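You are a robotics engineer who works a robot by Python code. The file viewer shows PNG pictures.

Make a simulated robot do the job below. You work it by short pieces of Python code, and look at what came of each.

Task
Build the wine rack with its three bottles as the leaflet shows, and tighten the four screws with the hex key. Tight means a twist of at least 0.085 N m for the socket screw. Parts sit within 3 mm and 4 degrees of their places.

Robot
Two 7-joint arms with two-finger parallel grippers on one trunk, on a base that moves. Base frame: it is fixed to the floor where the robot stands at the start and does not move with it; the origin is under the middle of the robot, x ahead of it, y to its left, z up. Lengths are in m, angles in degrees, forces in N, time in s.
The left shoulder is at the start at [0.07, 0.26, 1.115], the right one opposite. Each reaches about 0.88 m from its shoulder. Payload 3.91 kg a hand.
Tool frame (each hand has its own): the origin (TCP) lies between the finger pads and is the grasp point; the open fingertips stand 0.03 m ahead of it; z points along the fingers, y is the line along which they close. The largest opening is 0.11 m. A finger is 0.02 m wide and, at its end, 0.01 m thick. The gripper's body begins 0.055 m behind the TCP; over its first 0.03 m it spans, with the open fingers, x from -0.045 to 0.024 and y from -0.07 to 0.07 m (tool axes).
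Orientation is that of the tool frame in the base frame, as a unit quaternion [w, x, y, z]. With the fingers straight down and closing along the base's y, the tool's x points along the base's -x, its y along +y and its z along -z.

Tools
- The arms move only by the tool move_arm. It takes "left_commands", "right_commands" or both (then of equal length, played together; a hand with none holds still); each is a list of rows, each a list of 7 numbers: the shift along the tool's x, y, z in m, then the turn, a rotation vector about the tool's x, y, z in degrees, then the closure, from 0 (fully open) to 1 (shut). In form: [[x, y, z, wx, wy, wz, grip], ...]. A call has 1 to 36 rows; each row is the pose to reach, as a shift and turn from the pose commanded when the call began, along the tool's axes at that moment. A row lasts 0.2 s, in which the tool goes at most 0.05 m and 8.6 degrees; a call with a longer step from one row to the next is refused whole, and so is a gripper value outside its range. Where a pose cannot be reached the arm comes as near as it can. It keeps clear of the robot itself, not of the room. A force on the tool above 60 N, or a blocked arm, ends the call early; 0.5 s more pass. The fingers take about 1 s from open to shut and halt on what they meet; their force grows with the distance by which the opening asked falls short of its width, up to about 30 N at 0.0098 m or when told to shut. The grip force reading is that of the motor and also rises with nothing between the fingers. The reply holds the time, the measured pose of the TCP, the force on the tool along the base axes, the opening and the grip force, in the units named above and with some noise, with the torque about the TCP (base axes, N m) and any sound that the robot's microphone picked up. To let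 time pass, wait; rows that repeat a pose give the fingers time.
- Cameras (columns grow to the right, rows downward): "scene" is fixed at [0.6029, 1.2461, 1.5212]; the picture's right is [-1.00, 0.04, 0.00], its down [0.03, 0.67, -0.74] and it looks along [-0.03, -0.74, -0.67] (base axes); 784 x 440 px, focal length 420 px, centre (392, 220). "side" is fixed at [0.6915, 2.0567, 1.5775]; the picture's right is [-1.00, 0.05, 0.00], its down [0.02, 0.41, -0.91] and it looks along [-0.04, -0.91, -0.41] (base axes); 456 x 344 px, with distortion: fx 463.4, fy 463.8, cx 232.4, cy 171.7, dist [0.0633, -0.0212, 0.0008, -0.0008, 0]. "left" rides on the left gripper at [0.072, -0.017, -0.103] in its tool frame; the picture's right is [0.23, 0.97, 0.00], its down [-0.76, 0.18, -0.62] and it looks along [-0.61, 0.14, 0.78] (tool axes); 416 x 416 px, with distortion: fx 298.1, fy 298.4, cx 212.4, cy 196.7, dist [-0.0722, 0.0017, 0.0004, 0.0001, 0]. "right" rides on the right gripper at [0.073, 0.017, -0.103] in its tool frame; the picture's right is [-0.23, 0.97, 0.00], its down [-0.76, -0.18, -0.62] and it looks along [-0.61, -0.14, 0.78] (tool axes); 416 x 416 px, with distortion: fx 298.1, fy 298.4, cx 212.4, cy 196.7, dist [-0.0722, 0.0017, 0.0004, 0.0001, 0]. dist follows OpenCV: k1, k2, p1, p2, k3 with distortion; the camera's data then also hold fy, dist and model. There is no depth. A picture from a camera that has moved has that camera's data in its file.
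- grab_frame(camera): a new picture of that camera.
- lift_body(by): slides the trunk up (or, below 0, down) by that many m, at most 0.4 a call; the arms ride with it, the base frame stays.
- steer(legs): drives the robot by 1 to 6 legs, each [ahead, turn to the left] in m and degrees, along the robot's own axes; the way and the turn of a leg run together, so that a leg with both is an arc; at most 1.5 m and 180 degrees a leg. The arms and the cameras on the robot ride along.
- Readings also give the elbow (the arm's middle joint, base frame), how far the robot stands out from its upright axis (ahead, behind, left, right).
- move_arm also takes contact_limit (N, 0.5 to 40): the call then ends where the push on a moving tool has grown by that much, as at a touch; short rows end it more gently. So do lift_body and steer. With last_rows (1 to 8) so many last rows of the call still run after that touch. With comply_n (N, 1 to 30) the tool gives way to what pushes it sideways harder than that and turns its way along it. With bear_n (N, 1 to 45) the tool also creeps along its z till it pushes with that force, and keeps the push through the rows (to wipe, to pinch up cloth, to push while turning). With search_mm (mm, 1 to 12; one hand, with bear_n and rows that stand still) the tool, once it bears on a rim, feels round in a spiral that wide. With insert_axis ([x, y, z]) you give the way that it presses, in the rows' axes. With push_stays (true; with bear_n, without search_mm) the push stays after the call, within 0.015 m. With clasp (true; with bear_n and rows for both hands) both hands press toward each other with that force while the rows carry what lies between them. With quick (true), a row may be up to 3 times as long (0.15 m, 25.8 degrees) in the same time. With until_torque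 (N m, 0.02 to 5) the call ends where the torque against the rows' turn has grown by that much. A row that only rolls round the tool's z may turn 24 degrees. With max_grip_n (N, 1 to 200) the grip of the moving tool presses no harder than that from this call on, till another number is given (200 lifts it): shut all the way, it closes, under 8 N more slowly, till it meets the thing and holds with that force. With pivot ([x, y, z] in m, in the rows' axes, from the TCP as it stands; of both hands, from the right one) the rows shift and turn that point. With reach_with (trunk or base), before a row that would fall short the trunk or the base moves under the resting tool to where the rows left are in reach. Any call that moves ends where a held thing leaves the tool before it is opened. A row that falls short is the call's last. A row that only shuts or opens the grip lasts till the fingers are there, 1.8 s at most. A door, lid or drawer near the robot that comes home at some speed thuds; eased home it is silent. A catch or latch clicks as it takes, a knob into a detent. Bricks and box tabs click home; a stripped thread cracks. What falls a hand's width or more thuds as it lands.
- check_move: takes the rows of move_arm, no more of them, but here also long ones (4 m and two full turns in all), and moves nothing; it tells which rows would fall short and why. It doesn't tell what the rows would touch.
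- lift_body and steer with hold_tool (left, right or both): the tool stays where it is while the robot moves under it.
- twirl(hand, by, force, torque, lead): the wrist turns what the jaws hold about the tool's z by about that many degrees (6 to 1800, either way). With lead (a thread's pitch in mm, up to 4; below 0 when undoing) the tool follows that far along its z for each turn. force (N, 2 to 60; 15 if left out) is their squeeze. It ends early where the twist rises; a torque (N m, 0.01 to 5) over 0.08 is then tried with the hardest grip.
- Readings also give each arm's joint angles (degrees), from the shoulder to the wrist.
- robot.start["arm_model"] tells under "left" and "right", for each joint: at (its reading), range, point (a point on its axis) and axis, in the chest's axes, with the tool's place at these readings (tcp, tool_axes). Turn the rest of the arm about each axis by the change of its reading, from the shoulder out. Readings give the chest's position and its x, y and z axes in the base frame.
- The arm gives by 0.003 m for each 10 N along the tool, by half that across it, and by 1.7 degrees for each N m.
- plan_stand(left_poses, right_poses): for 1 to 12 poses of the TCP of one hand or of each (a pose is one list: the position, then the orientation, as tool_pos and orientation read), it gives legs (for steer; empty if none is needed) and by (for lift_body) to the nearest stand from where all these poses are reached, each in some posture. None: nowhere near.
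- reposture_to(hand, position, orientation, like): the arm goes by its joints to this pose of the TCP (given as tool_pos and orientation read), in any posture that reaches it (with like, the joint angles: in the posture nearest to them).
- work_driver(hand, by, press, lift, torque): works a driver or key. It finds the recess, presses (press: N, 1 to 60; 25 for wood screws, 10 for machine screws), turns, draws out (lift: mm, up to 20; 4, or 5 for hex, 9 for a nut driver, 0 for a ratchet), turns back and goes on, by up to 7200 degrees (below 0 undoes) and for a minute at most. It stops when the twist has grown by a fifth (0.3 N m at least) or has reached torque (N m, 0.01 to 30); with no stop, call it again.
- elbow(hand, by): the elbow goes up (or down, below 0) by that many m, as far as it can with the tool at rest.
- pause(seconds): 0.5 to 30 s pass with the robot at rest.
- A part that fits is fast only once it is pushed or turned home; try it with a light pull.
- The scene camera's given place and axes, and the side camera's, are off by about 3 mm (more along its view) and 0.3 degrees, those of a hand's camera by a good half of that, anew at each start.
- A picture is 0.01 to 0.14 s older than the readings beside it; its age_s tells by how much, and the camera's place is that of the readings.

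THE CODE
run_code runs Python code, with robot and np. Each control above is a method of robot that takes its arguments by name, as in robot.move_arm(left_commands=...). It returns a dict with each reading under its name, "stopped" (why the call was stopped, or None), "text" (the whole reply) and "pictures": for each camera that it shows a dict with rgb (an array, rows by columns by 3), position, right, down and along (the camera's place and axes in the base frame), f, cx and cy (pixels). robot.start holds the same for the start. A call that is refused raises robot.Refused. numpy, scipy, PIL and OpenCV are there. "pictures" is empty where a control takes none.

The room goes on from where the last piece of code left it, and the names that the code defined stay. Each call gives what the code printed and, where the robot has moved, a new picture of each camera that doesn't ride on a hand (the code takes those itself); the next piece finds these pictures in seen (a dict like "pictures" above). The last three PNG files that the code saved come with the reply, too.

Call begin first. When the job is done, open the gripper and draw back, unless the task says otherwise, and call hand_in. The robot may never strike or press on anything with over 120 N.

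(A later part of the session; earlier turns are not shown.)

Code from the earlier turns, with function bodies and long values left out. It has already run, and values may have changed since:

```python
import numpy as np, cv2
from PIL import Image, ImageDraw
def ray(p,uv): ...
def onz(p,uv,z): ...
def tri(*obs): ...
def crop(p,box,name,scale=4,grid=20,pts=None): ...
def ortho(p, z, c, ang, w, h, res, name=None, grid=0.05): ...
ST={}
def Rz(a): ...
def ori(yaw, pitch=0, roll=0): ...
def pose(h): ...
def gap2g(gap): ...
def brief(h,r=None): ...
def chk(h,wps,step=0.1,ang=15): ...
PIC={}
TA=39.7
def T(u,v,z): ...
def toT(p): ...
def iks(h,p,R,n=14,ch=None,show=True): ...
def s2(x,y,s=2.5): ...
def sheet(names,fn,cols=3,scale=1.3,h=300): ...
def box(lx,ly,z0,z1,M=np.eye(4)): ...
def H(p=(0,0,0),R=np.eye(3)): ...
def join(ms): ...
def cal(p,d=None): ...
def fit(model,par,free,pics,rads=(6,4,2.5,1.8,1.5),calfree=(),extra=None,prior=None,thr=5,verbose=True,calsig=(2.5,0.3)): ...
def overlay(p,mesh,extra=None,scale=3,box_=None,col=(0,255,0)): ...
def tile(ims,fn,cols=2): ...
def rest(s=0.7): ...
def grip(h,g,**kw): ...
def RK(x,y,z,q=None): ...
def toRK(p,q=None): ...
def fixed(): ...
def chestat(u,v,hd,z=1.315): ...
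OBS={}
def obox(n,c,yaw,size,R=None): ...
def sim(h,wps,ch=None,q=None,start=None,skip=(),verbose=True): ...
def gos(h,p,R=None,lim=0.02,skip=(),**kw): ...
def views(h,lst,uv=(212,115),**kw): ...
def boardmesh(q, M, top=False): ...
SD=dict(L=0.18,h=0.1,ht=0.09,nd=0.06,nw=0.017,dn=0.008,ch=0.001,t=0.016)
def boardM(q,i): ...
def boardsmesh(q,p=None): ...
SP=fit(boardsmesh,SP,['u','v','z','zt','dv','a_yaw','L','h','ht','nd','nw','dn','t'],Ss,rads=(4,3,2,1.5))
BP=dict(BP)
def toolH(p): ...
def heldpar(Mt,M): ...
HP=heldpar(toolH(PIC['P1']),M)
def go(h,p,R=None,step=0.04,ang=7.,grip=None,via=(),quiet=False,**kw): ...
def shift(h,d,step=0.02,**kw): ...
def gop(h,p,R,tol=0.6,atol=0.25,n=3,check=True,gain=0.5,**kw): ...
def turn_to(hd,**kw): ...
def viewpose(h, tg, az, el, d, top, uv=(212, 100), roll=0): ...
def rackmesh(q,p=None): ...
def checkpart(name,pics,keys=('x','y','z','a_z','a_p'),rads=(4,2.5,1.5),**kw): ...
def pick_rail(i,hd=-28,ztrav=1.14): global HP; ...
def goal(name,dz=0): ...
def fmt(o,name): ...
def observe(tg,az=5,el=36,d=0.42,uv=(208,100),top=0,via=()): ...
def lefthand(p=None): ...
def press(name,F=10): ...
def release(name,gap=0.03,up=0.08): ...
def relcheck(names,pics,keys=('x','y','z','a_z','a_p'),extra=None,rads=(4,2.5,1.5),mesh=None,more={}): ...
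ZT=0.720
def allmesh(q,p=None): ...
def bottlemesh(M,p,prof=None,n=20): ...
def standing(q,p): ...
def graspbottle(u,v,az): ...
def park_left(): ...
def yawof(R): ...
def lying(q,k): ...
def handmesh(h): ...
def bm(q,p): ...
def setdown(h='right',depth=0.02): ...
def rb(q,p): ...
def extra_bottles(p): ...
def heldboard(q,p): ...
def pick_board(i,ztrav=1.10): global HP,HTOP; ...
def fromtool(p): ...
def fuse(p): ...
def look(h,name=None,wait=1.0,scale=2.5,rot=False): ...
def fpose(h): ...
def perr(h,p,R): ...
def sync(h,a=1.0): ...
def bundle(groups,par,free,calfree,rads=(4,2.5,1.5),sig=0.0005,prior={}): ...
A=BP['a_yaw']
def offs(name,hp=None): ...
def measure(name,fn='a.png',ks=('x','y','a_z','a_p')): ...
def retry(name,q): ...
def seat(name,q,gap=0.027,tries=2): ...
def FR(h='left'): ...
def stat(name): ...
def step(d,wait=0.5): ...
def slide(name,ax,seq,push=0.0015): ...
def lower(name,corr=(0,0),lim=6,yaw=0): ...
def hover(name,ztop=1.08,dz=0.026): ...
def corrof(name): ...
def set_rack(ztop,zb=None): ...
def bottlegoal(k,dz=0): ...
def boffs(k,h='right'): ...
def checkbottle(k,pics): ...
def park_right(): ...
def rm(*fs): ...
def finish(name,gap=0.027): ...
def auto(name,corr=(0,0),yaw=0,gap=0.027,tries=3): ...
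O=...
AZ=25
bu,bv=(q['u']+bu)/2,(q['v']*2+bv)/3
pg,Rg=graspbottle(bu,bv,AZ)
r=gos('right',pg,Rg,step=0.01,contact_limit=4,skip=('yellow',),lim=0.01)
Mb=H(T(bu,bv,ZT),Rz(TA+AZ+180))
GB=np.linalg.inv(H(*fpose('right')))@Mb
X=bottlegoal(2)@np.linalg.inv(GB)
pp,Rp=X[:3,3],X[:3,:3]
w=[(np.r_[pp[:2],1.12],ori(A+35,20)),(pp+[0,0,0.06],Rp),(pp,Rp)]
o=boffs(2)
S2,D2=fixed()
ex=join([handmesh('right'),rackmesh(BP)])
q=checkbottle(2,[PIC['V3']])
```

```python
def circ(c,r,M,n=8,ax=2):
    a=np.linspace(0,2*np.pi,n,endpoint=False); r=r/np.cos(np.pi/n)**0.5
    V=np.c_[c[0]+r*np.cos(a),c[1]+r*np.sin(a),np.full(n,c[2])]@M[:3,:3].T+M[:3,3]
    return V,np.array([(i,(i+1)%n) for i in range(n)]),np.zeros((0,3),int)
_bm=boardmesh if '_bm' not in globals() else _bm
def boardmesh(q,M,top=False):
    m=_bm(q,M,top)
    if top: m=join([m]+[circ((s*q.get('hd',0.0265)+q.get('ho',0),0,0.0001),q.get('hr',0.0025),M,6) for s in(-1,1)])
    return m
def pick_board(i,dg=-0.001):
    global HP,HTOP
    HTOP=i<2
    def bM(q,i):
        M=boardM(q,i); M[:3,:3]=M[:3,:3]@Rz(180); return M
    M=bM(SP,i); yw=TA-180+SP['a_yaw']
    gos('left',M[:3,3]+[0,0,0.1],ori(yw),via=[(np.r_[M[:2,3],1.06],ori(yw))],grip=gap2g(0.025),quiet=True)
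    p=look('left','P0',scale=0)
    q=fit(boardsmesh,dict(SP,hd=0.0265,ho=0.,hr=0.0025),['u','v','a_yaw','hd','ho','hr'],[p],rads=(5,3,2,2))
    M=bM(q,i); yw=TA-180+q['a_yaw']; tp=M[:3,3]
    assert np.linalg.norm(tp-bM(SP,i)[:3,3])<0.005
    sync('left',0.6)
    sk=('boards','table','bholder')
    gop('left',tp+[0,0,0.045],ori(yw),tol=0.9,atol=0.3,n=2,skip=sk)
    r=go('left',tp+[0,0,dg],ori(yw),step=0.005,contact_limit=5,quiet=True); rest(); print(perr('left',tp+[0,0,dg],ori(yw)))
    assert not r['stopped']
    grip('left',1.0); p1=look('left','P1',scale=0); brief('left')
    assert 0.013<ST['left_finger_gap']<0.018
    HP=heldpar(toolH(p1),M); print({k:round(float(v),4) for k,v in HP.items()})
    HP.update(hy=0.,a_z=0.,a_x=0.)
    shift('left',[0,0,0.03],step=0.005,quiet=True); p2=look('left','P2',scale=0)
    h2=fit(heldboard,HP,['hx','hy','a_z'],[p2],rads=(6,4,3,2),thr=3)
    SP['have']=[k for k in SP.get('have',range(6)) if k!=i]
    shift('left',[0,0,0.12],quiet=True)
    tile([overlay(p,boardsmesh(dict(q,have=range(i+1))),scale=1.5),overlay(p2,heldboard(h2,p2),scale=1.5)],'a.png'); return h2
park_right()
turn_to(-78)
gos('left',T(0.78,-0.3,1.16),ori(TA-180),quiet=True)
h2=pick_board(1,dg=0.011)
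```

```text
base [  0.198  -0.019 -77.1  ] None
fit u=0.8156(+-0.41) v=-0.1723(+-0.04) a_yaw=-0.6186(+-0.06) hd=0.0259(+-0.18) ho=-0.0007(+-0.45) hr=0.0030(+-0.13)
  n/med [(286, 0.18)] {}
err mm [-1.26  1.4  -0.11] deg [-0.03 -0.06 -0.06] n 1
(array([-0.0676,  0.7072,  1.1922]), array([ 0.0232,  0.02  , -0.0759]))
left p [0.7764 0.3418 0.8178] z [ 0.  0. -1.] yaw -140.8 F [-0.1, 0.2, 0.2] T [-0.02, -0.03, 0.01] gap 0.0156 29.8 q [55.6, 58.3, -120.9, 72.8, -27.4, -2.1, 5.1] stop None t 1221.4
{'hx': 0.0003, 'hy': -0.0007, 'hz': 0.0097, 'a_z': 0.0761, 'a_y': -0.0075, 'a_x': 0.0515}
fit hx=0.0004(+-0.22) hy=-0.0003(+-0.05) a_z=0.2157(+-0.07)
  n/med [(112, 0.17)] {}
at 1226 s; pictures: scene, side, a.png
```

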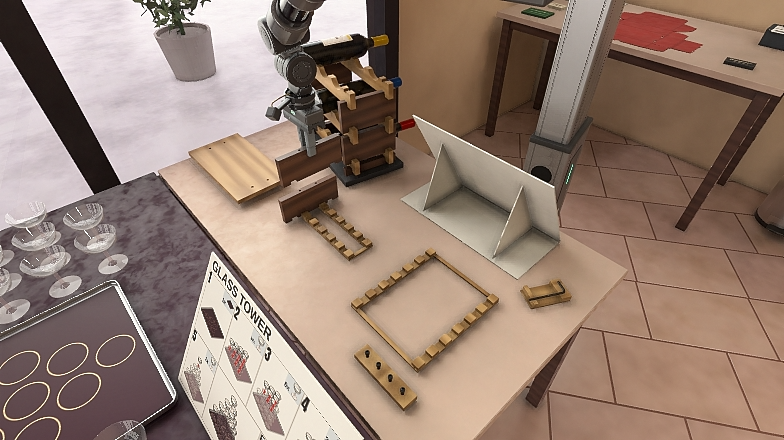

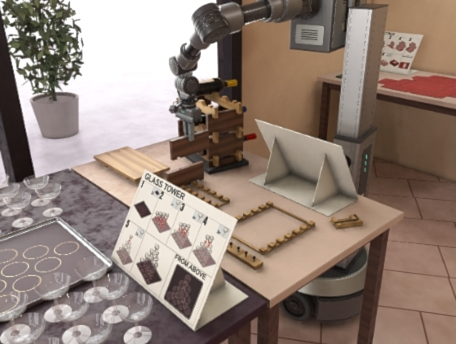

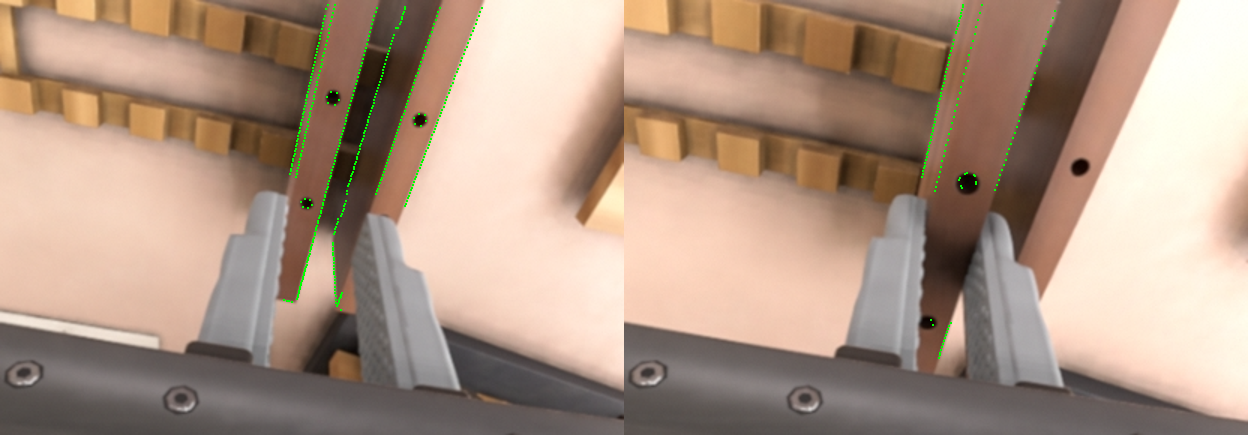

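```python
SD.update(hd=0.026,hr=0.003); SP.update(hd=0.026,hr=0.003)
gos('left',T(0.78,-0.42,1.195),ori(TA-180),via=[(T(0.82,-0.26,1.06),ori(TA-180))],quiet=True)
hover('b2-',ztop=1.195); brief('left')
c,yw=corrof('b2-'); print(c,yw)
done=auto('b2-',c,yw,gap=0.023); print(done)
```

```text
err mm [-0.52 -0.32  0.33] deg [ 0.26  0.03 -0.28] n 2
left p [ 0.7696 -0.1264  1.1179] z [ 0.001 -0.004 -1.   ] yaw -151.0 F [0.3, 0.3, -1.2] T [0.03, -0.01, 0.02] gap 0.0156 30.1 q [97.1, 11.6, -120.1, 66.8, -65.6, 17.3, 33.4] stop None t 1237.5
[-0.0003  0.0002] -0.16528252029939258
x=-1.31 y=0.75 z=9.81 a_z=-0.19 a_p=-0.20 a_r=0.18 F [ 0.3  0.1 -1.4] T [-0.06  0.01 -0.04]
x=-0.53 y=-0.68 z=7.56 a_z=-0.19 a_p=-0.26 a_r=0.15 F [-0.2  1.3 -2.1] T [-0.   -0.01  0.02]
x=-0.22 y=-1.14 z=7.34 a_z=-0.10 a_p=-0.28 a_r=0.16 F [ 0.   0.1 -1.1] T [-0.04 -0.   -0.03]
x=-0.41 y=0.01 z=5.85 a_z=-0.01 a_p=-0.29 a_r=0.18 F [-0.  -1.1 -1.7] T [-0.09 -0.01  0.07]
x=-0.04 y=0.50 z=4.07 a_z=-0.17 a_p=-0.26 a_r=0.07 F [-0.4  0.6 -0.7] T [-0.06 -0.01  0.  ]
x=-0.90 y=-0.68 z=3.19 a_z=-0.22 a_p=-0.24 a_r=0.09 F [ 0.4 -0.2 -0.3] T [-0.03 -0.04  0.02]
x=-0.12 y=0.96 z=3.00 a_z=-0.12 a_p=-0.28 a_r=0.20 F [ 0.5 -1.  -1.3] T [-0.09 -0.05  0.04]
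x=-0.50 y=-0.63 z=1.53 a_z=-0.09 a_p=0.07 a_r=0.17 F [ 0.8 -0.3  0.8] T [-0.06 -0.15  0.02]
x=-0.44 y=-0.58 z=1.50 a_z=-0.10 a_p=0.06 a_r=0.18 F [ 0.8 -1.   1.9] T [-0.02 -0.16  0.03]
x=-0.54 y=-0.74 z=1.48 a_z=-0.10 a_p=0.06 a_r=0.16 F [-0.2 -0.4  4.8] T [-0.   -0.09  0.08]
x=-0.68 y=-0.88 z=1.68 a_z=-0.13 a_p=0.03 a_r=0.15 F [-1.3  2.2  7.7] T [ 0.07 -0.14  0.03]
True
at 1260 s; pictures: scene, side
```

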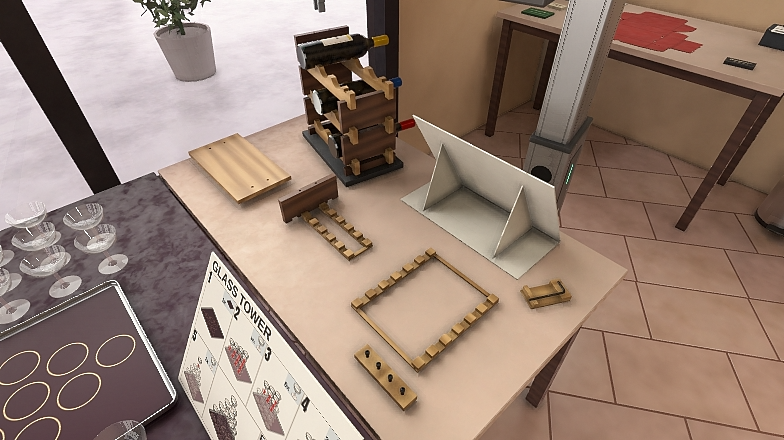

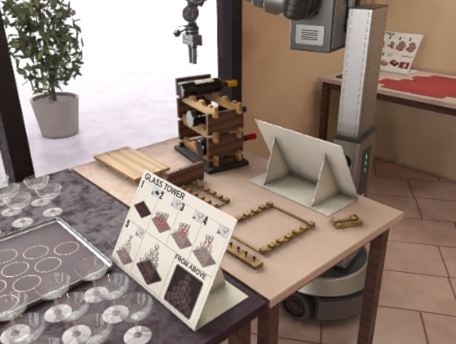

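```python
set_rack(1.018,1.083)
gos('left',T(0.78,-0.35,1.18),ori(TA-180),via=[(RK(0,-0.145,1.2),ori(A-180))],quiet=True)
h2=pick_board(0,dg=0.003); HP['hx']=(h2['hx']+HP['hx'])/2; rm('a.png')
del OBS['boards']
gos('left',T(0.76,-0.32,1.15),ori(TA-180),via=[(T(0.82,-0.28,1.06),ori(TA-180))],quiet=True)
hover('b2+',ztop=1.15); brief('left')
c,yw=corrof('b2+'); print(c,yw)
done=auto('b2+',c,yw); print(done)
```

```text
fit u=0.8142(+-0.41) v=-0.1731(+-0.06) a_yaw=-0.7307(+-0.09) hd=0.0260(+-0.19) ho=0.0004(+-0.45) hr=0.0030(+-0.14)
  n/med [(144, 0.18)] {}
err mm [-0.24 -0.49 -0.65] deg [-0.23 -0.08  0.11] n 1
(array([-0.4712, -0.4565, -0.8001]), array([-0.2279, -0.1414,  0.0179]))
left p [0.802  0.3101 0.8114] z [-0.001  0.004 -1.   ] yaw -141.1 F [0.0, -0.1, 0.0] T [-0.05, -0.01, 0.01] gap 0.0157 30.4 q [56.7, 52.8, -121.1, 65.6, -29.4, 1.7, 6.1] stop None t 1273.2
{'hx': -0.001, 'hy': -0.0003, 'hz': 0.0033, 'a_z': -0.0416, 'a_y': -0.0888, 'a_x': -0.1347}
fit hx=-0.0003(+-0.15) hy=-0.0002(+-0.06) a_z=-0.1950(+-0.07)
  n/med [(114, 0.11)] {}
err mm [0.08 0.79 0.38] deg [-0.05  0.31 -0.15] n 2
left p [0.6306 0.1273 1.1114] z [ 0.006  0.001 -1.   ] yaw -151.1 F [0.4, 0.6, -1.1] T [0.01, -0.01, 0.0] gap 0.0157 29.8 q [99.3, 45.2, -119.1, 136.2, -69.7, -11.6, 63.3] stop None t 1288.4
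[-0.      0.0005] -0.0881599506413647
x=-0.66 y=0.13 z=1.24 a_z=0.03 a_p=-0.00 a_r=0.04 F [ 0.3 -0.3  1.2] T [ 0.03  0.04 -0.04]
x=-0.19 y=0.11 z=0.87 a_z=-0.02 a_p=0.06 a_r=0.24 F [ 0.1 -0.4  2.7] T [-0.04  0.02  0.03]
x=-0.24 y=0.18 z=0.86 a_z=-0.03 a_p=0.07 a_r=0.25 F [ 0.4 -1.3  8.1] T [ 0.01  0.03 -0.08]
True
at 1300 s; pictures: scene, side
```

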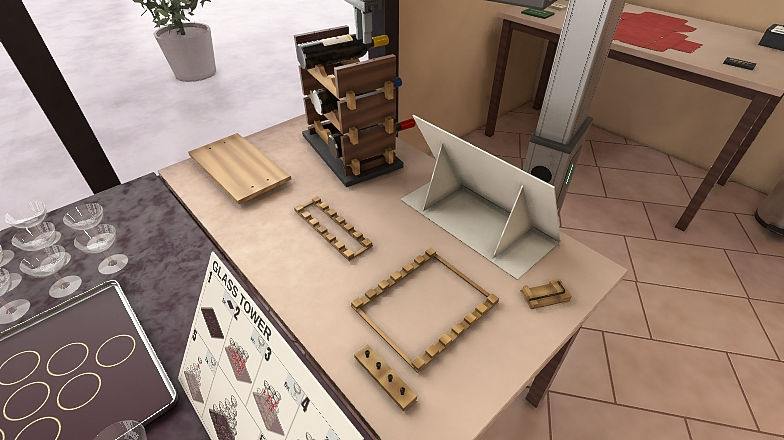

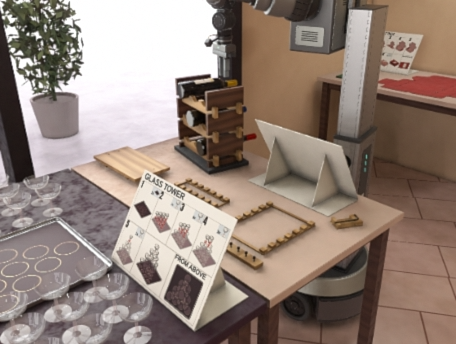

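```python
gos('left',RK(0.03,0.08,1.23),ori(A-180),grip=0.0,quiet=True)
d=views('left',[('H0',RK(0,0,1.083),A-180-13,-12,0.33),('H1',RK(0,-0.145,1.083),A-180-13,-10,0.24),('H2',RK(0,-0.145,1.083),A-270-13,-5,0.24),('H3',RK(0,0.145,1.083),A-270-13,10,0.24),('H4',RK(0,0.145,1.083),A-190-13,-5,0.24)])
q,m=relcheck(['b2+','b2-'],[PIC[n] for n in d],keys=('x','y','z','a_z','a_p','a_r'),extra=extra_bottles)
tile([overlay(PIC[n],m(q,PIC[n]),extra=extra_bottles(PIC[n]),scale=1.3,box_=(0,0,416,240)) for n in d],'a.png',3)
QH=q
```

```text
H0 [ 0.557 -0.442  1.292] [ 129.   27. -124.  116.  -71.   16.   45.] [(0.261, 'rack', 'body')]
H1 [ 0.512 -0.587  1.203] [ 112.    8. -128.   77.  -65.   20.   30.] [(0.166, 'rack', 'body')]
H2 [ 0.511 -0.601  1.201] [ 110.   13. -128.   74.  -57.   26.  -63.] [(0.167, 'rack', 'body')]
H3 [ 0.553 -0.343  1.194] [ 119.   33. -127.  128.  -66.   15.  -39.] [(0.164, 'rack', 'body')]
H4 [ 0.578 -0.306  1.202] [ 124.   42. -128.  144.  -66.    0.   46.] [(0.168, 'rack', 'body')]
b2+ x=0.54 y=0.24 z=-0.82 a_z=-0.04 a_p=-0.13 a_r=-0.26
b2- x=0.41 y=-0.32 z=-0.59 a_z=0.10 a_p=-0.37 a_r=-0.04
pic shifts [[-1.1, 0.6, 0.9, -0.02], [-1.2, 0.6, 0.9, 0.07], [-0.6, -0.1, 1.3, -0.02], [-0.2, 0.2, 0.3, 0.23], [-0.6, -0.1, 1.0, 0.08]]
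at 1318 s; pictures: scene, side, a.png
```

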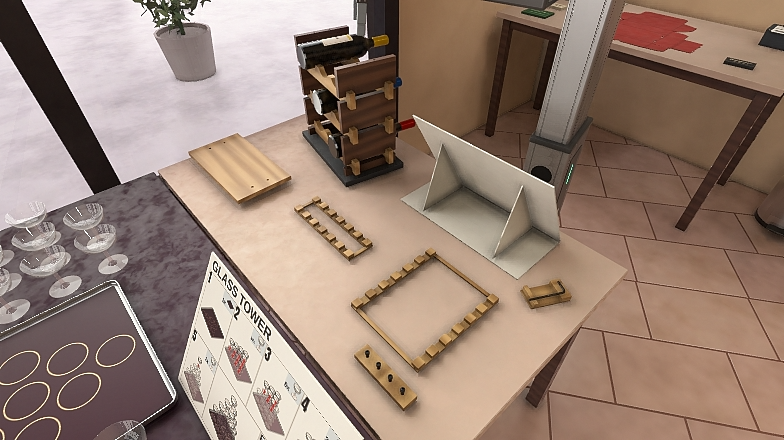

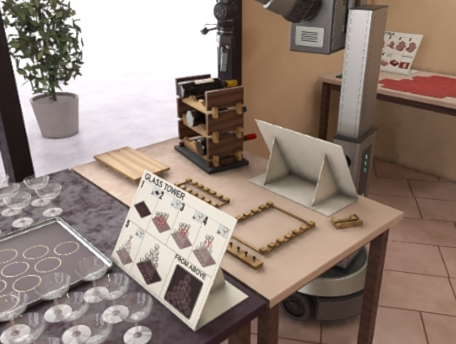

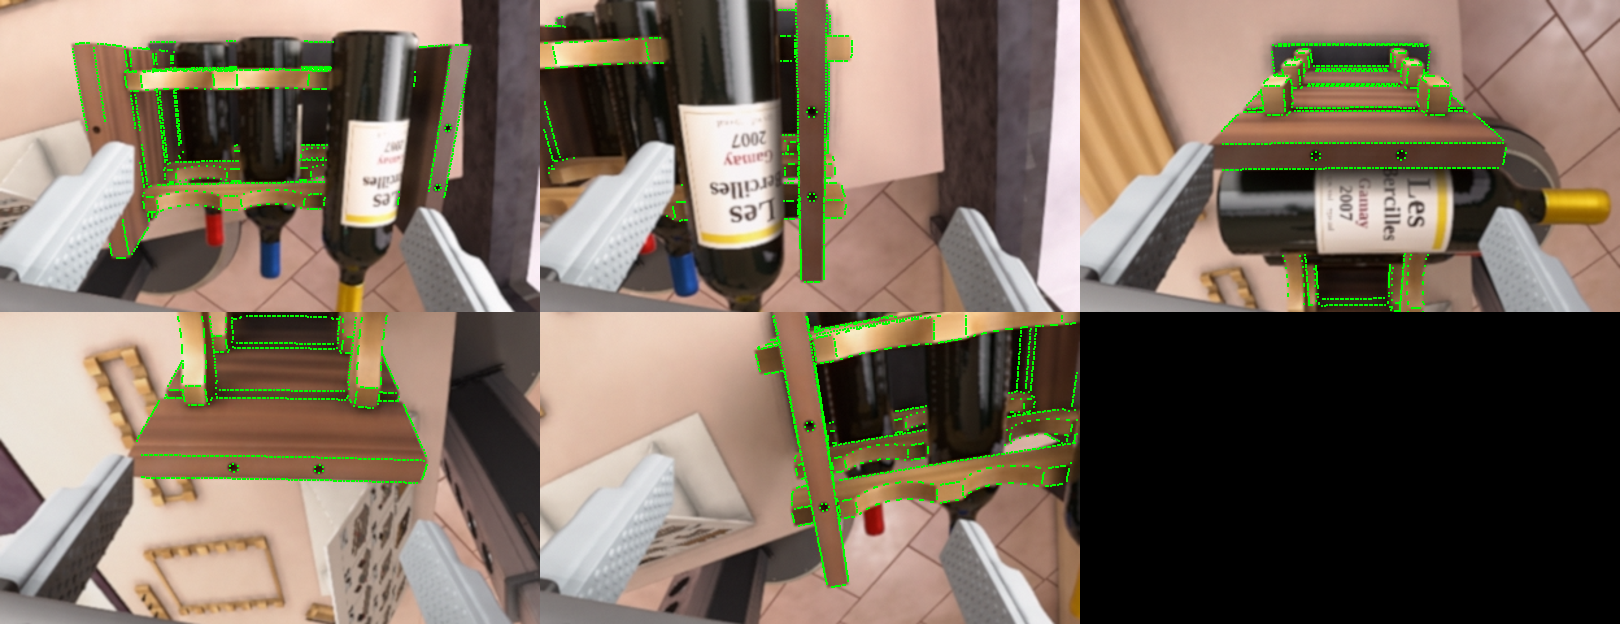

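```python
gos('left',T(0.78,-0.4,1.2),ori(TA-200),quiet=True)
out=[]
for n,tg,az,el,d_,top in [('T0',T(0.9,-0.6,0.75),TA-75,62,0.48,1),('T1',T(0.9,-0.55,0.74),TA-80,25,0.42,1),('T2',T(0.9,-0.46,0.735),TA-88,18,0.30,1)]:
    p,R=viewpose('left',tg,az,el,d_,top,uv=(212,110))
    print(toT(p)); sim('left',[(p,R)])
    try: gos('left',p,R,quiet=True)
    except RuntimeError: continue
    look('left',n,scale=0); out.append(n)
sheet(out,'a.png',2,2,260)
```

```text
[ 0.8495 -0.4139  1.0512]
  -> [ 0.849 -0.414  1.051] [  74.   77. -119.   99.    4.  -22.  -97.] elb [ 0.84 -0.04  1.38] marg 15 err 0.0 (0.095, 'rack', 'body')
[ 0.8506 -0.2735  0.8392]
  -> [ 0.851 -0.273  0.839] [   7.   28.  -16.   12.   26.   69. -140.] elb [ 0.65 -0.05  1.1 ] marg 10 err 0.0 (0.038, 'bholder', 'body')
[ 0.8932 -0.2833  0.7621]
  -> [ 0.893 -0.283  0.762] [   3.   34.   -8.   22.    0.   73. -162.] elb [ 0.68 -0.03  1.11] marg 10 err 0.117 (0.043, 'bholder', 'body')
NOT MOVED left hand would fall short: row 1, 2 (row 1: the arm is stretched; short by 0.038 m and 5.0 degrees; the last pose is in reach with the trunk moved by -0.25 m; with reach_with the robot looks for a place from which the rows are in reach)
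at 1328 s; pictures: scene, side, a.png
```

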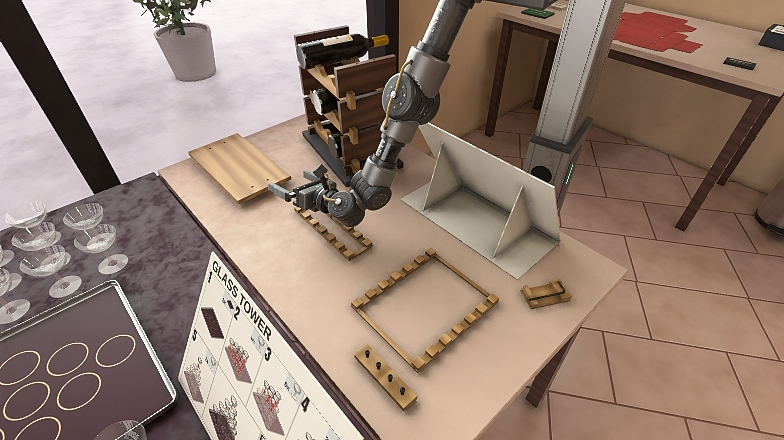

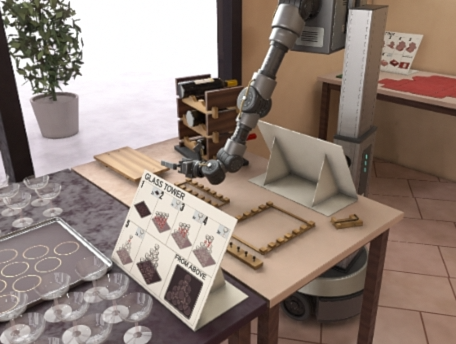

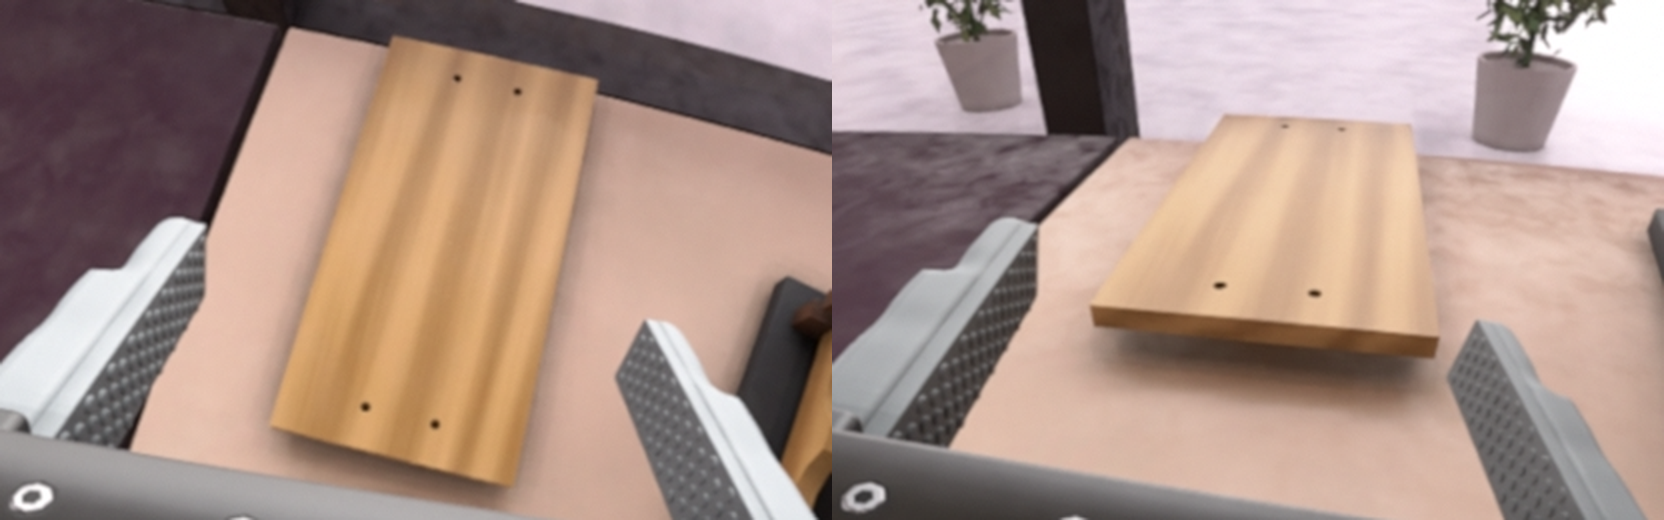

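```python
gos('left',T(0.85,-0.30,0.98),pose('left')[1],quiet=True)
Hs=[tri((cal(PIC['T0']),s2(*a,2)),(cal(PIC['T1']),s2(b[0]-832,b[1],2))) for a,b in [((457,77.5),(1285,126)),((517.5,91),(1342,129)),((365,407),(1219.5,285.5)),((434.5,424),(1314.5,293.5))]]
for X,e in Hs: print(toT(X),e)
c=toT(np.mean([X for X,e in Hs],0))
def platemesh(q,M):   # origin: middle of the top face; local x across (0.18), y along (0.35)
    return join([box(q['Dp'],q['Lp'],-q['tp'],0,M)]+[circ((a*q['hd'],b*q['hy_'],0.0001),q['hr'],M,6) for a in(-1,1) for b in(-1,1)])
TD=dict(Dp=0.18,Lp=0.35,tp=0.012,hd=0.026,hy_=0.145,hr=0.0028)
def plateM(q): return H(T(q['u'],q['v'],q['z']),Rz(TA+q['a_yaw']))
d_=toT(Hs[2][0]+Hs[3][0]-Hs[0][0]-Hs[1][0])
TP=dict(TD,u=c[0],v=c[1],z=c[2],a_yaw=np.degrees(np.arctan2(-d_[0],d_[1])))
S2,D2=fixed()
TP=fit(lambda q,p:platemesh(q,plateM(q)),TP,['u','v','z','a_yaw','Dp','Lp','tp','hr','hd','hy_'],[PIC['T0'],PIC['T1'],S2],rads=(5,3,2,1.5))
print('table edge',[toT(onz(cal(PIC['T0']),s2(*a,2),ZT)) for a in [(289,27),(385,47),(600,97),(830,153),(210,215)]])
observe(T(0.82,-0.65,0.735),az=25,el=22,d=0.62,uv=(300,70),via=[(T(0.1,-0.62,1.1),ori(TA+20,20))])
O=look('right','O',scale=0)
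crop(O,(180,20,416,130),None,5,0).rotate(180).save('a.png')
```

```text
[ 0.9055 -0.7419  0.7504] [0.0002, 0.0002]
[ 0.8531 -0.7421  0.7508] [0.0003, 0.0003]
[ 0.9023 -0.4503  0.7508] [0.0001, 0.0001]
[ 0.8504 -0.4511  0.7508] [0.0, 0.0]
fit u=0.8780(+-0.11) v=-0.5963(+-0.19) z=0.7507(+-0.15) a_yaw=0.6810(+-0.06) Dp=0.1795(+-0.24) Lp=0.3508(+-0.23) tp=0.0135(+-0.19) hr=0.0028(+-20.00) hd=0.0260(+-20.00) hy_=0.1450(+-20.00)
  n/med [(249, 0.13), (212, 0.11), (123, 0.18)] {}
table edge [array([ 1.0757, -0.7838,  0.72  ]), array([ 0.9823, -0.7835,  0.72  ]), array([ 0.7806, -0.783 ,  0.72  ]), array([ 0.564 , -0.7887,  0.72  ]), array([ 1.0795, -0.5806,  0.72  ])]
NOT MOVED right hand would fall short: row 13, 14, 15 (row 13: the arm is stretched; short by 0.016 m and 2.0 degrees; no clear posture reaches the last pose from here; it does with the base 0.1 m ahead and 0.0 to the left and the trunk moved by -0.15; with reach_with the robot looks for a place from which the rows are in reach)
Traceback (most recent call last):
  File "code109", line 15, in <module>
    observe(T(0.82,-0.65,0.735),az=25,el=22,d=0.62,uv=(300,70),via=[(T(0.1,-0.62,1.1),ori(TA+20,20))])
    ~~~~~~~^^^^^^^^^^^^^^^^^^^^^^^^^^^^^^^^^^^^^^^^^^^^^^^^^^^^^^^^^^^^^^^^^^^^^^^^^^^^^^^^^^^^^^^^^^^
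  File "code47", line 11, in observe
    gos('right',po,Ro,via=via,grip=0.97,quiet=True)
    ~~~^^^^^^^^^^^^^^^^^^^^^^^^^^^^^^^^^^^^^^^^^^^^
  File "code29", line 20, in gos
    if not ok(t): print('NOT MOVED',t); raise RuntimeError('short')
                                        ^^^^^^^^^^^^^^^^^^^^^^^^^^^
RuntimeError: short
at 1330 s; pictures: scene, side
```

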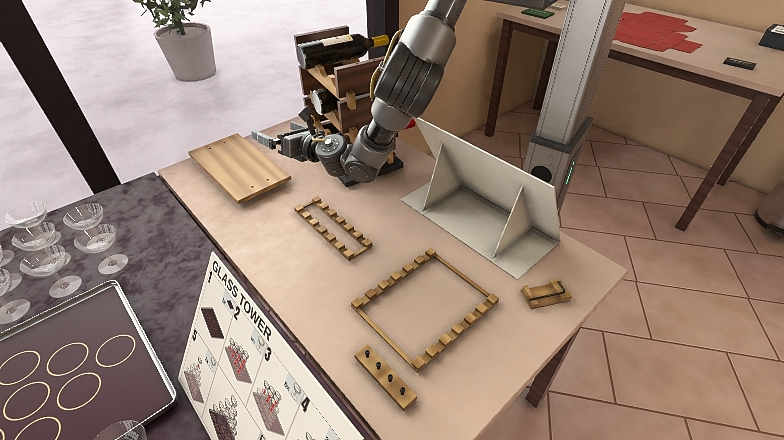

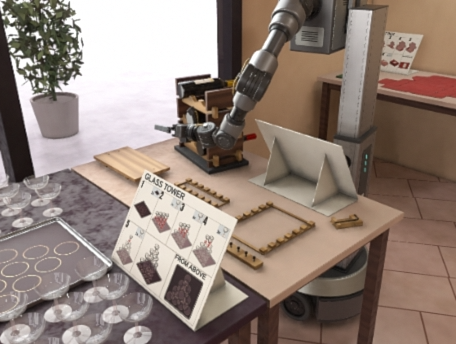

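```python
p=PIC['P2']; Ti=np.linalg.inv(toolH(p)); print(p['gap'])
crop(p,(130,115,300,260),'a.png',6,10)
def ontool(p,uv,ax,val):
    o,d=ray(cal(p),uv); Ti=np.linalg.inv(toolH(p)); o=(Ti@np.r_[o,1])[:3]; d=Ti[:3,:3]@d; return o+d*(val-o[ax])/d[ax]
for uv in [(181,131),(176,157),(165,160),(160,185),(149,231),(141,235),(197,135),(197,190)]: print(uv,ontool(p,uv,0,0.01))
im=ortho(cal(S2),0.0,T(0.4,-1.2,0)[:2],TA,3.0,3.2,0.004); d=ImageDraw.Draw(im)
for u in np.arange(-1,2.01,0.5):
    for v in np.arange(-2.5,0.3,0.5):
        U=375-(v+1.2)/0.004;V=400-(u-0.4)/0.004; d.ellipse([U-2,V-2,U+2,V+2],fill=(0,255,0)); d.text((U+3,V),f'{u:.1f},{v:.1f}',fill=(0,160,0))
im.save('b.png')
```

```text
0.0157
(181, 131) [ 0.01   -0.0183  0.025 ]
(176, 157) [ 0.01   -0.0183  0.0013]
(165, 160) [ 0.01   -0.0223 -0.0026]
(160, 185) [ 0.01   -0.022  -0.0192]
(149, 231) [ 0.01   -0.0221 -0.0419]
(141, 235) [ 0.01  -0.024 -0.044]
(197, 135) [ 0.01   -0.0105  0.0244]
(197, 190) [ 0.01   -0.0087 -0.018 ]
at 1330 s; pictures: a.png, b.png
```

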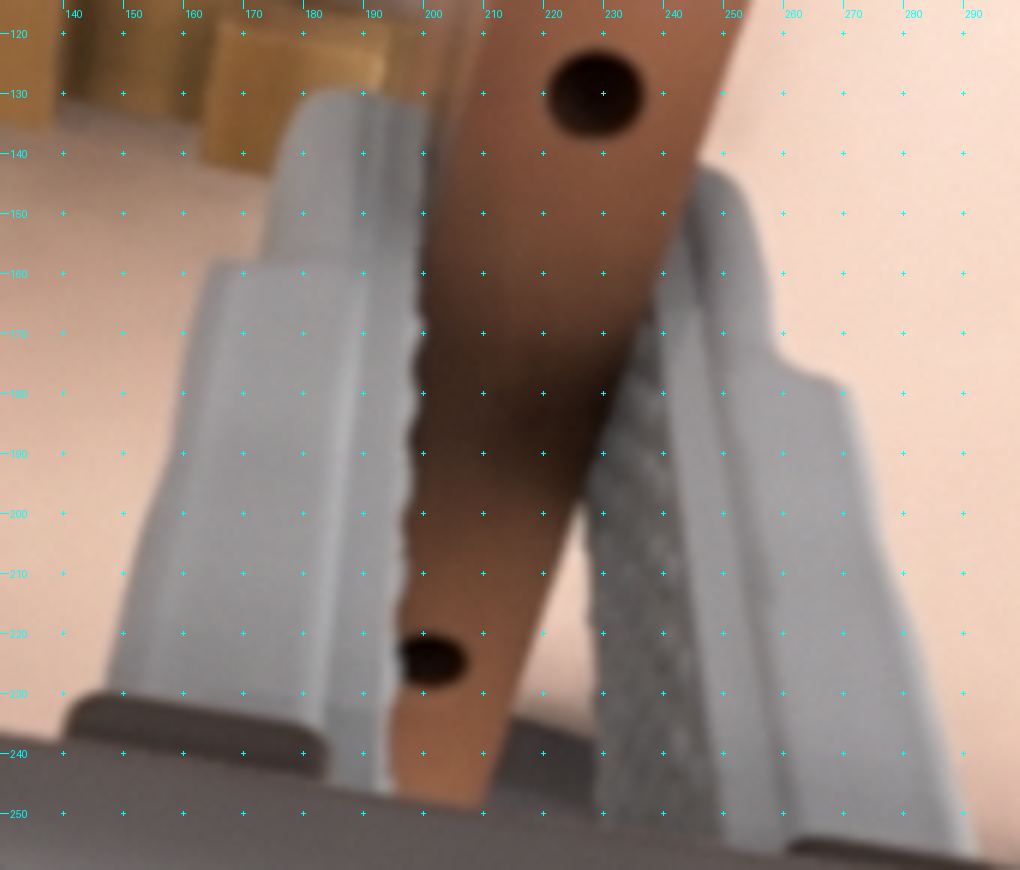

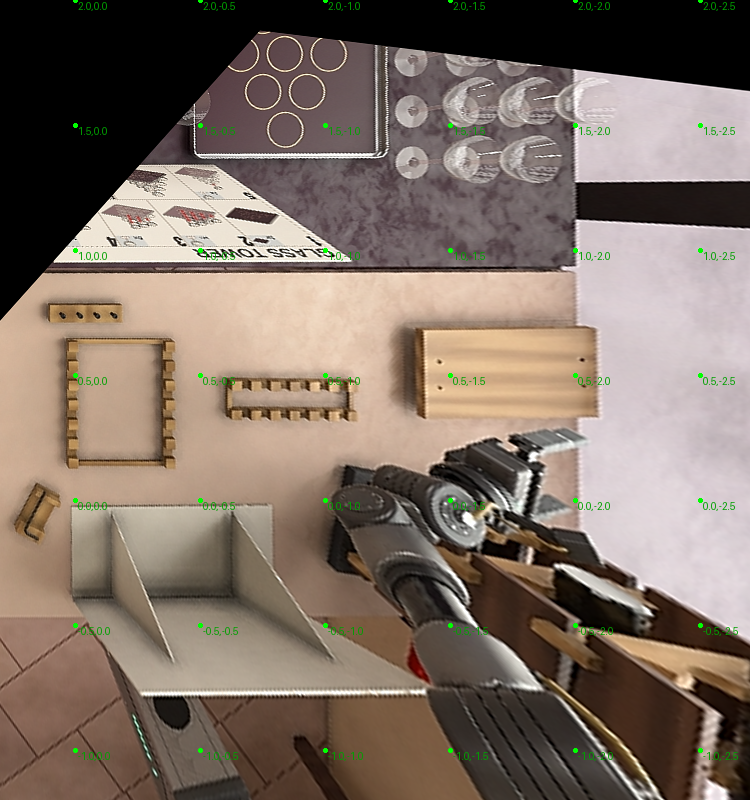

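```python
gos('left',T(0.82,-0.3,1.17),ori(TA-180),via=[(T(0.86,-0.3,1.08),ori(TA-250,-45))],quiet=True)
out=[]
for n,tg,az,el,d_ in [('F0',T(0.45,-1.15,0.3),TA-60,50,1.3),('F1',T(0.0,-1.2,0.3),TA-92,48,1.3),('F2',T(0.8,-0.75,0.73),TA-5,28,0.85)]:
    p,R=viewpose('right',tg,az,el,d_,0,uv=(212,110))
    print(toT(p))
    try: gos('right',p,R,quiet=True,grip=0.0)
    except RuntimeError: continue
    look('right',n,scale=0); out.append(n)
tile([Image.fromarray(PIC[n]['rgb'][:280]).rotate(180).resize((832,560),Image.LANCZOS) for n in out],'a.png',2)
```

```text
[ 0.0833 -0.515   1.2201]
[ 0.0266 -0.4356  1.1939]
NOT MOVED right hand would fall short: row 2, 3, 4 (row 2: joint 3, 7 at its end (1 is at the shoulder); short by 0.009 m and 3.0 degrees; the last pose is in reach with the trunk moved by -0.25 m; with reach_with the robot looks for a place from which the rows are in reach)
[ 0.1752 -0.6954  1.0972]
at 1342 s; pictures: scene, side, a.png
```

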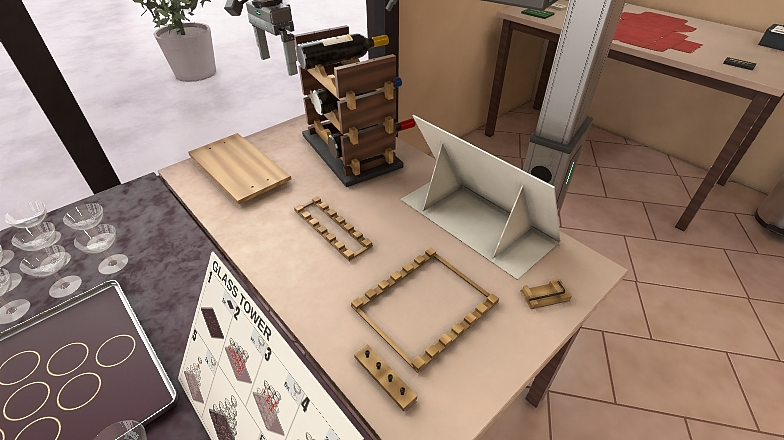

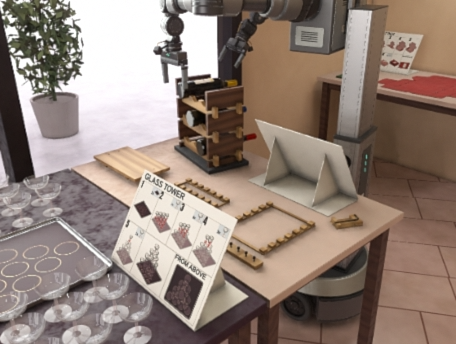

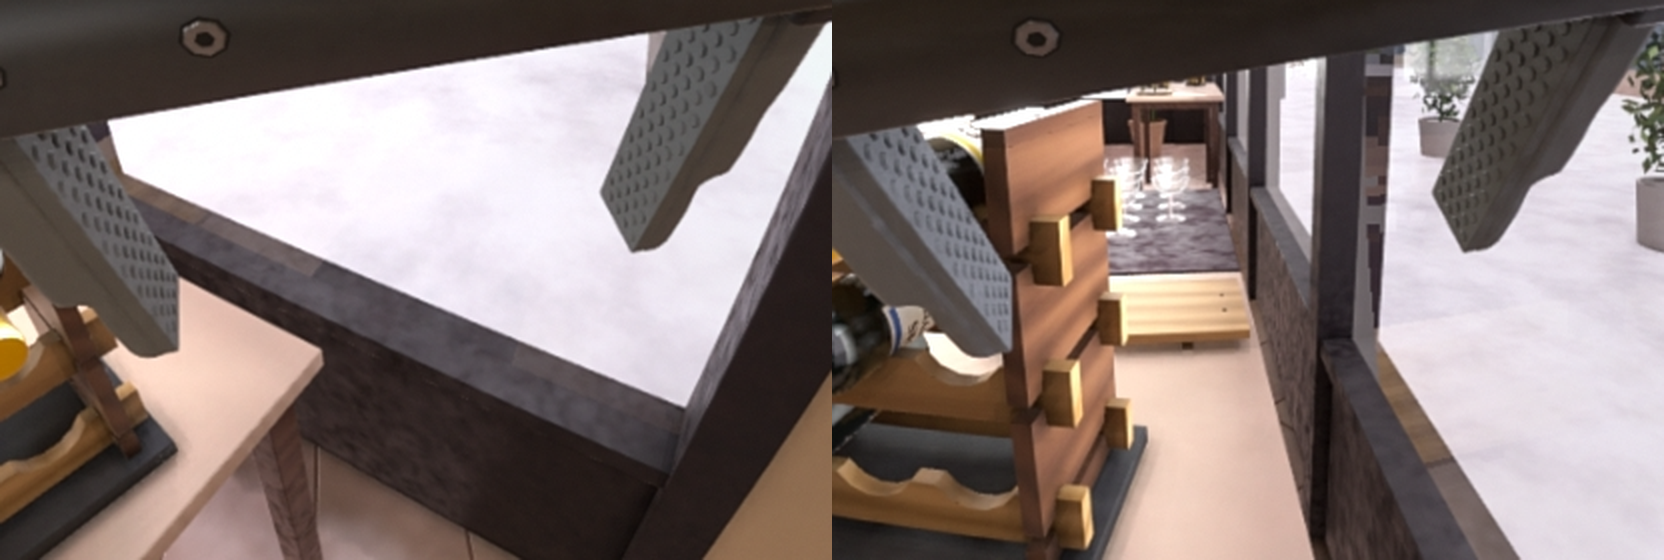

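```python
def r2(x,y): return (415-((x+.5)/2-.5),279-((y+.5)/2-.5))
F0,F2=cal(PIC['F0']),cal(PIC['F2'])
print('floor line',[toT(onz(F0,r2(*a),0)) for a in [(305,441),(470,530)]], toT(onz(F2,r2(1313-832,540),0)))
for z in (0.4,0.45,0.5,0.55):
    print(z,[toT(onz(F0,r2(*a),z)).round(3) for a in [(150,226),(660,478),(130,178),(684,407)]],[toT(onz(F2,r2(a[0]-832,a[1]),z)).round(3) for a in [(1322,343),(1445,558),(1355,340),(1380,340)]],toT(onz(cal(S2),(355,115),z)).round(3),toT(onz(cal(S2),(384,106),z)).round(3),toT(onz(cal(S2),(369,93),z)).round(3))
print('table corner',toT(onz(F0,r2(321,349),ZT)),'batten',toT(onz(F2,r2(1188-832,349),ZT)),'plate near right',toT(onz(F2,r2(1250-832,326),0.7507)))
```

```text
floor line [array([ 0.626 , -0.9929, -0.    ]), array([ 0.2049, -1.0026,  0.    ])] [ 1.1806 -0.9703  0.    ]
0.4 [array([ 1.101, -1.067,  0.4  ]), array([-0.074, -1.04 ,  0.4  ]), array([ 1.309, -1.176,  0.4  ]), array([-0.085, -1.19 ,  0.4  ])] [array([ 1.386, -1.021,  0.4  ]), array([ 0.728, -1.057,  0.4  ]), array([ 1.393, -1.107,  0.4  ]), array([ 1.386, -1.17 ,  0.4  ])] [ 0.005 -1.13   0.4  ] [-0.184 -1.104  0.4  ] [-0.226 -1.29   0.4  ]
0.45 [array([ 1.041, -1.031,  0.45 ]), array([-0.068, -1.006,  0.45 ]), array([ 1.238, -1.134,  0.45 ]), array([-0.078, -1.148,  0.45 ])] [array([ 1.295, -0.998,  0.45 ]), array([ 0.682, -1.032,  0.45 ]), array([ 1.302, -1.079,  0.45 ]), array([ 1.296, -1.138,  0.45 ])] [ 0.061 -1.054  0.45 ] [-0.119 -1.029  0.45 ] [-0.16  -1.206  0.45 ]
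0.5 [array([ 0.982, -0.996,  0.5  ]), array([-0.062, -0.972,  0.5  ]), array([ 1.167, -1.093,  0.5  ]), array([-0.071, -1.106,  0.5  ])] [array([ 1.204, -0.976,  0.5  ]), array([ 0.636, -1.007,  0.5  ]), array([ 1.21, -1.05,  0.5 ]), array([ 1.205, -1.105,  0.5  ])] [ 0.117 -0.977  0.5  ] [-0.054 -0.954  0.5  ] [-0.093 -1.123  0.5  ]
0.55 [array([ 0.922, -0.96 ,  0.55 ]), array([-0.056, -0.938,  0.55 ]), array([ 1.096, -1.051,  0.55 ]), array([-0.065, -1.063,  0.55 ])] [array([ 1.113, -0.953,  0.55 ]), array([ 0.59 , -0.982,  0.55 ]), array([ 1.119, -1.022,  0.55 ]), array([ 1.114, -1.072,  0.55 ])] [ 0.174 -0.901  0.55 ] [ 0.01  -0.878  0.55 ] [-0.027 -1.039  0.55 ]
table corner [ 0.3548 -0.7864  0.72  ] batten [ 0.8038 -0.6884  0.72  ] plate near right [ 0.8048 -0.774   0.7507]
at 1342 s; pictures: none, as the robot has not moved
```

```python
obox('wall',T(0.5,-1.46,1.0),TA,(4,1.0,2.0))
obox('top',T(0.878,-0.596,0.736),TA,(0.18,0.35,0.03))
obox('bholder',T(0.816,-0.172,ZT+0.012),TA,(0.082,0.28,0.025))
park_right()
def flat(az,tilt,s=1):
    # fingers along azimuth az, tilt degrees below level; s=+1: tool y up
    z=Rz(az)@np.array([np.cos(np.radians(tilt)),0,-np.sin(np.radians(tilt))]); x=s*Rz(az)@np.array([0,1.,0]); return np.array([x,np.cross(z,x),z]).T
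for s in(1,-1):
    print('s',s)
    for cz in (1.22,1.28):
        print(' pick',cz); iks('left',T(0.89,-0.44,0.787),flat(TA-90,8,s),n=8,ch=chestat(0.198,-0.018,-78,cz))
    print(' place'); iks('left',RK(0,0.185,1.09),flat(A-90,0,s),n=8,ch=chestat(0.198,-0.018,-78,1.42))
    print(' place -55'); iks('left',RK(0,0.185,1.09),flat(A-90,0,s),n=8,ch=chestat(0.198,-0.018,-55,1.42))
```

```text
s 1
 pick 1.22
[ 28.  57. -85.  51.  51.  18.   2.] elbow [ 0.78 -0.08  1.02] margin 33
[ 57.  22. 123.  52.  48. -95.  98.] elbow [ 0.69 -0.27  1.02] margin 20
[  31.   23.  101.   30.  -78.  -48. -133.] elbow [ 0.67 -0.16  0.93] margin 6
[  7.  53. -32.  60.  14.  30. -30.] elbow [ 0.76 -0.03  0.98] margin 58
[ 18.  57. -62.  56.  37.  25. -11.] elbow [ 0.78 -0.05  1.01] margin 47
 pick 1.28
[ 20.  43. -57.  30.  37.  40. -10.] elbow [ 0.73 -0.1   1.01] margin 28
[ 49.  26. 137.  36.  27. -84. 109.] elbow [ 0.7  -0.22  1.05] margin 10
[ 15.  44. -36.  39.  15.  42. -32.] elbow [ 0.73 -0.07  1.01] margin 37
 place
[-18.  66. -64. 127.  58.  12. -62.] elbow [0.78 0.08 1.24] margin 17
 place -55
[ 27.  55. -91. 120.  39.   1. -54.] elbow [0.75 0.15 1.21] margin 24
[  0.  49. -49. 121.  13.   3. -59.] elbow [0.69 0.21 1.16] margin 23
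s -1
 pick 1.22
[  38.   55. -114.   43.   65.    6. -163.] elbow [ 0.78 -0.11  1.02] margin 9
[  8.  35.  24.  53. -47.  21. 100.] elbow [ 0.7  -0.05  0.93] margin 37
[ 57.  22. 123.  51.  51. -94. -84.] elbow [ 0.69 -0.27  1.02] margin 21
[  4.  42.   5.  58. -25.  28. 118.] elbow [ 0.73 -0.03  0.94] margin 54
 pick 1.28
[ 17.  38.   3.  30. -37.  40.  99.] elbow [ 0.72 -0.1   1.  ] margin 28
[ 50.  25. 137.  37.  25. -85. -68.] elbow [ 0.69 -0.23  1.05] margin 10
 place
[-10.  67. -76. 127.  64.  11. 118.] elbow [0.79 0.06 1.25] margin 17
[-39.   8.  31. 128. -41.  12. 112.] elbow [0.49 0.19 1.11] margin 16
[-34.  61. -41. 128.  45.  12. 117.] elbow [0.76 0.12 1.24] margin 16
 place -55
[ 21.  55. -82. 121.  34.   2. 125.] elbow [0.74 0.17 1.2 ] margin 23
[-16.  17.   4. 120. -42.   1. 112.] elbow [0.5  0.19 1.06] margin 24
[ -2.  49. -46. 121.  10.   3. 121.] elbow [0.68 0.22 1.15] margin 23
at 1345 s; pictures: scene, side
```

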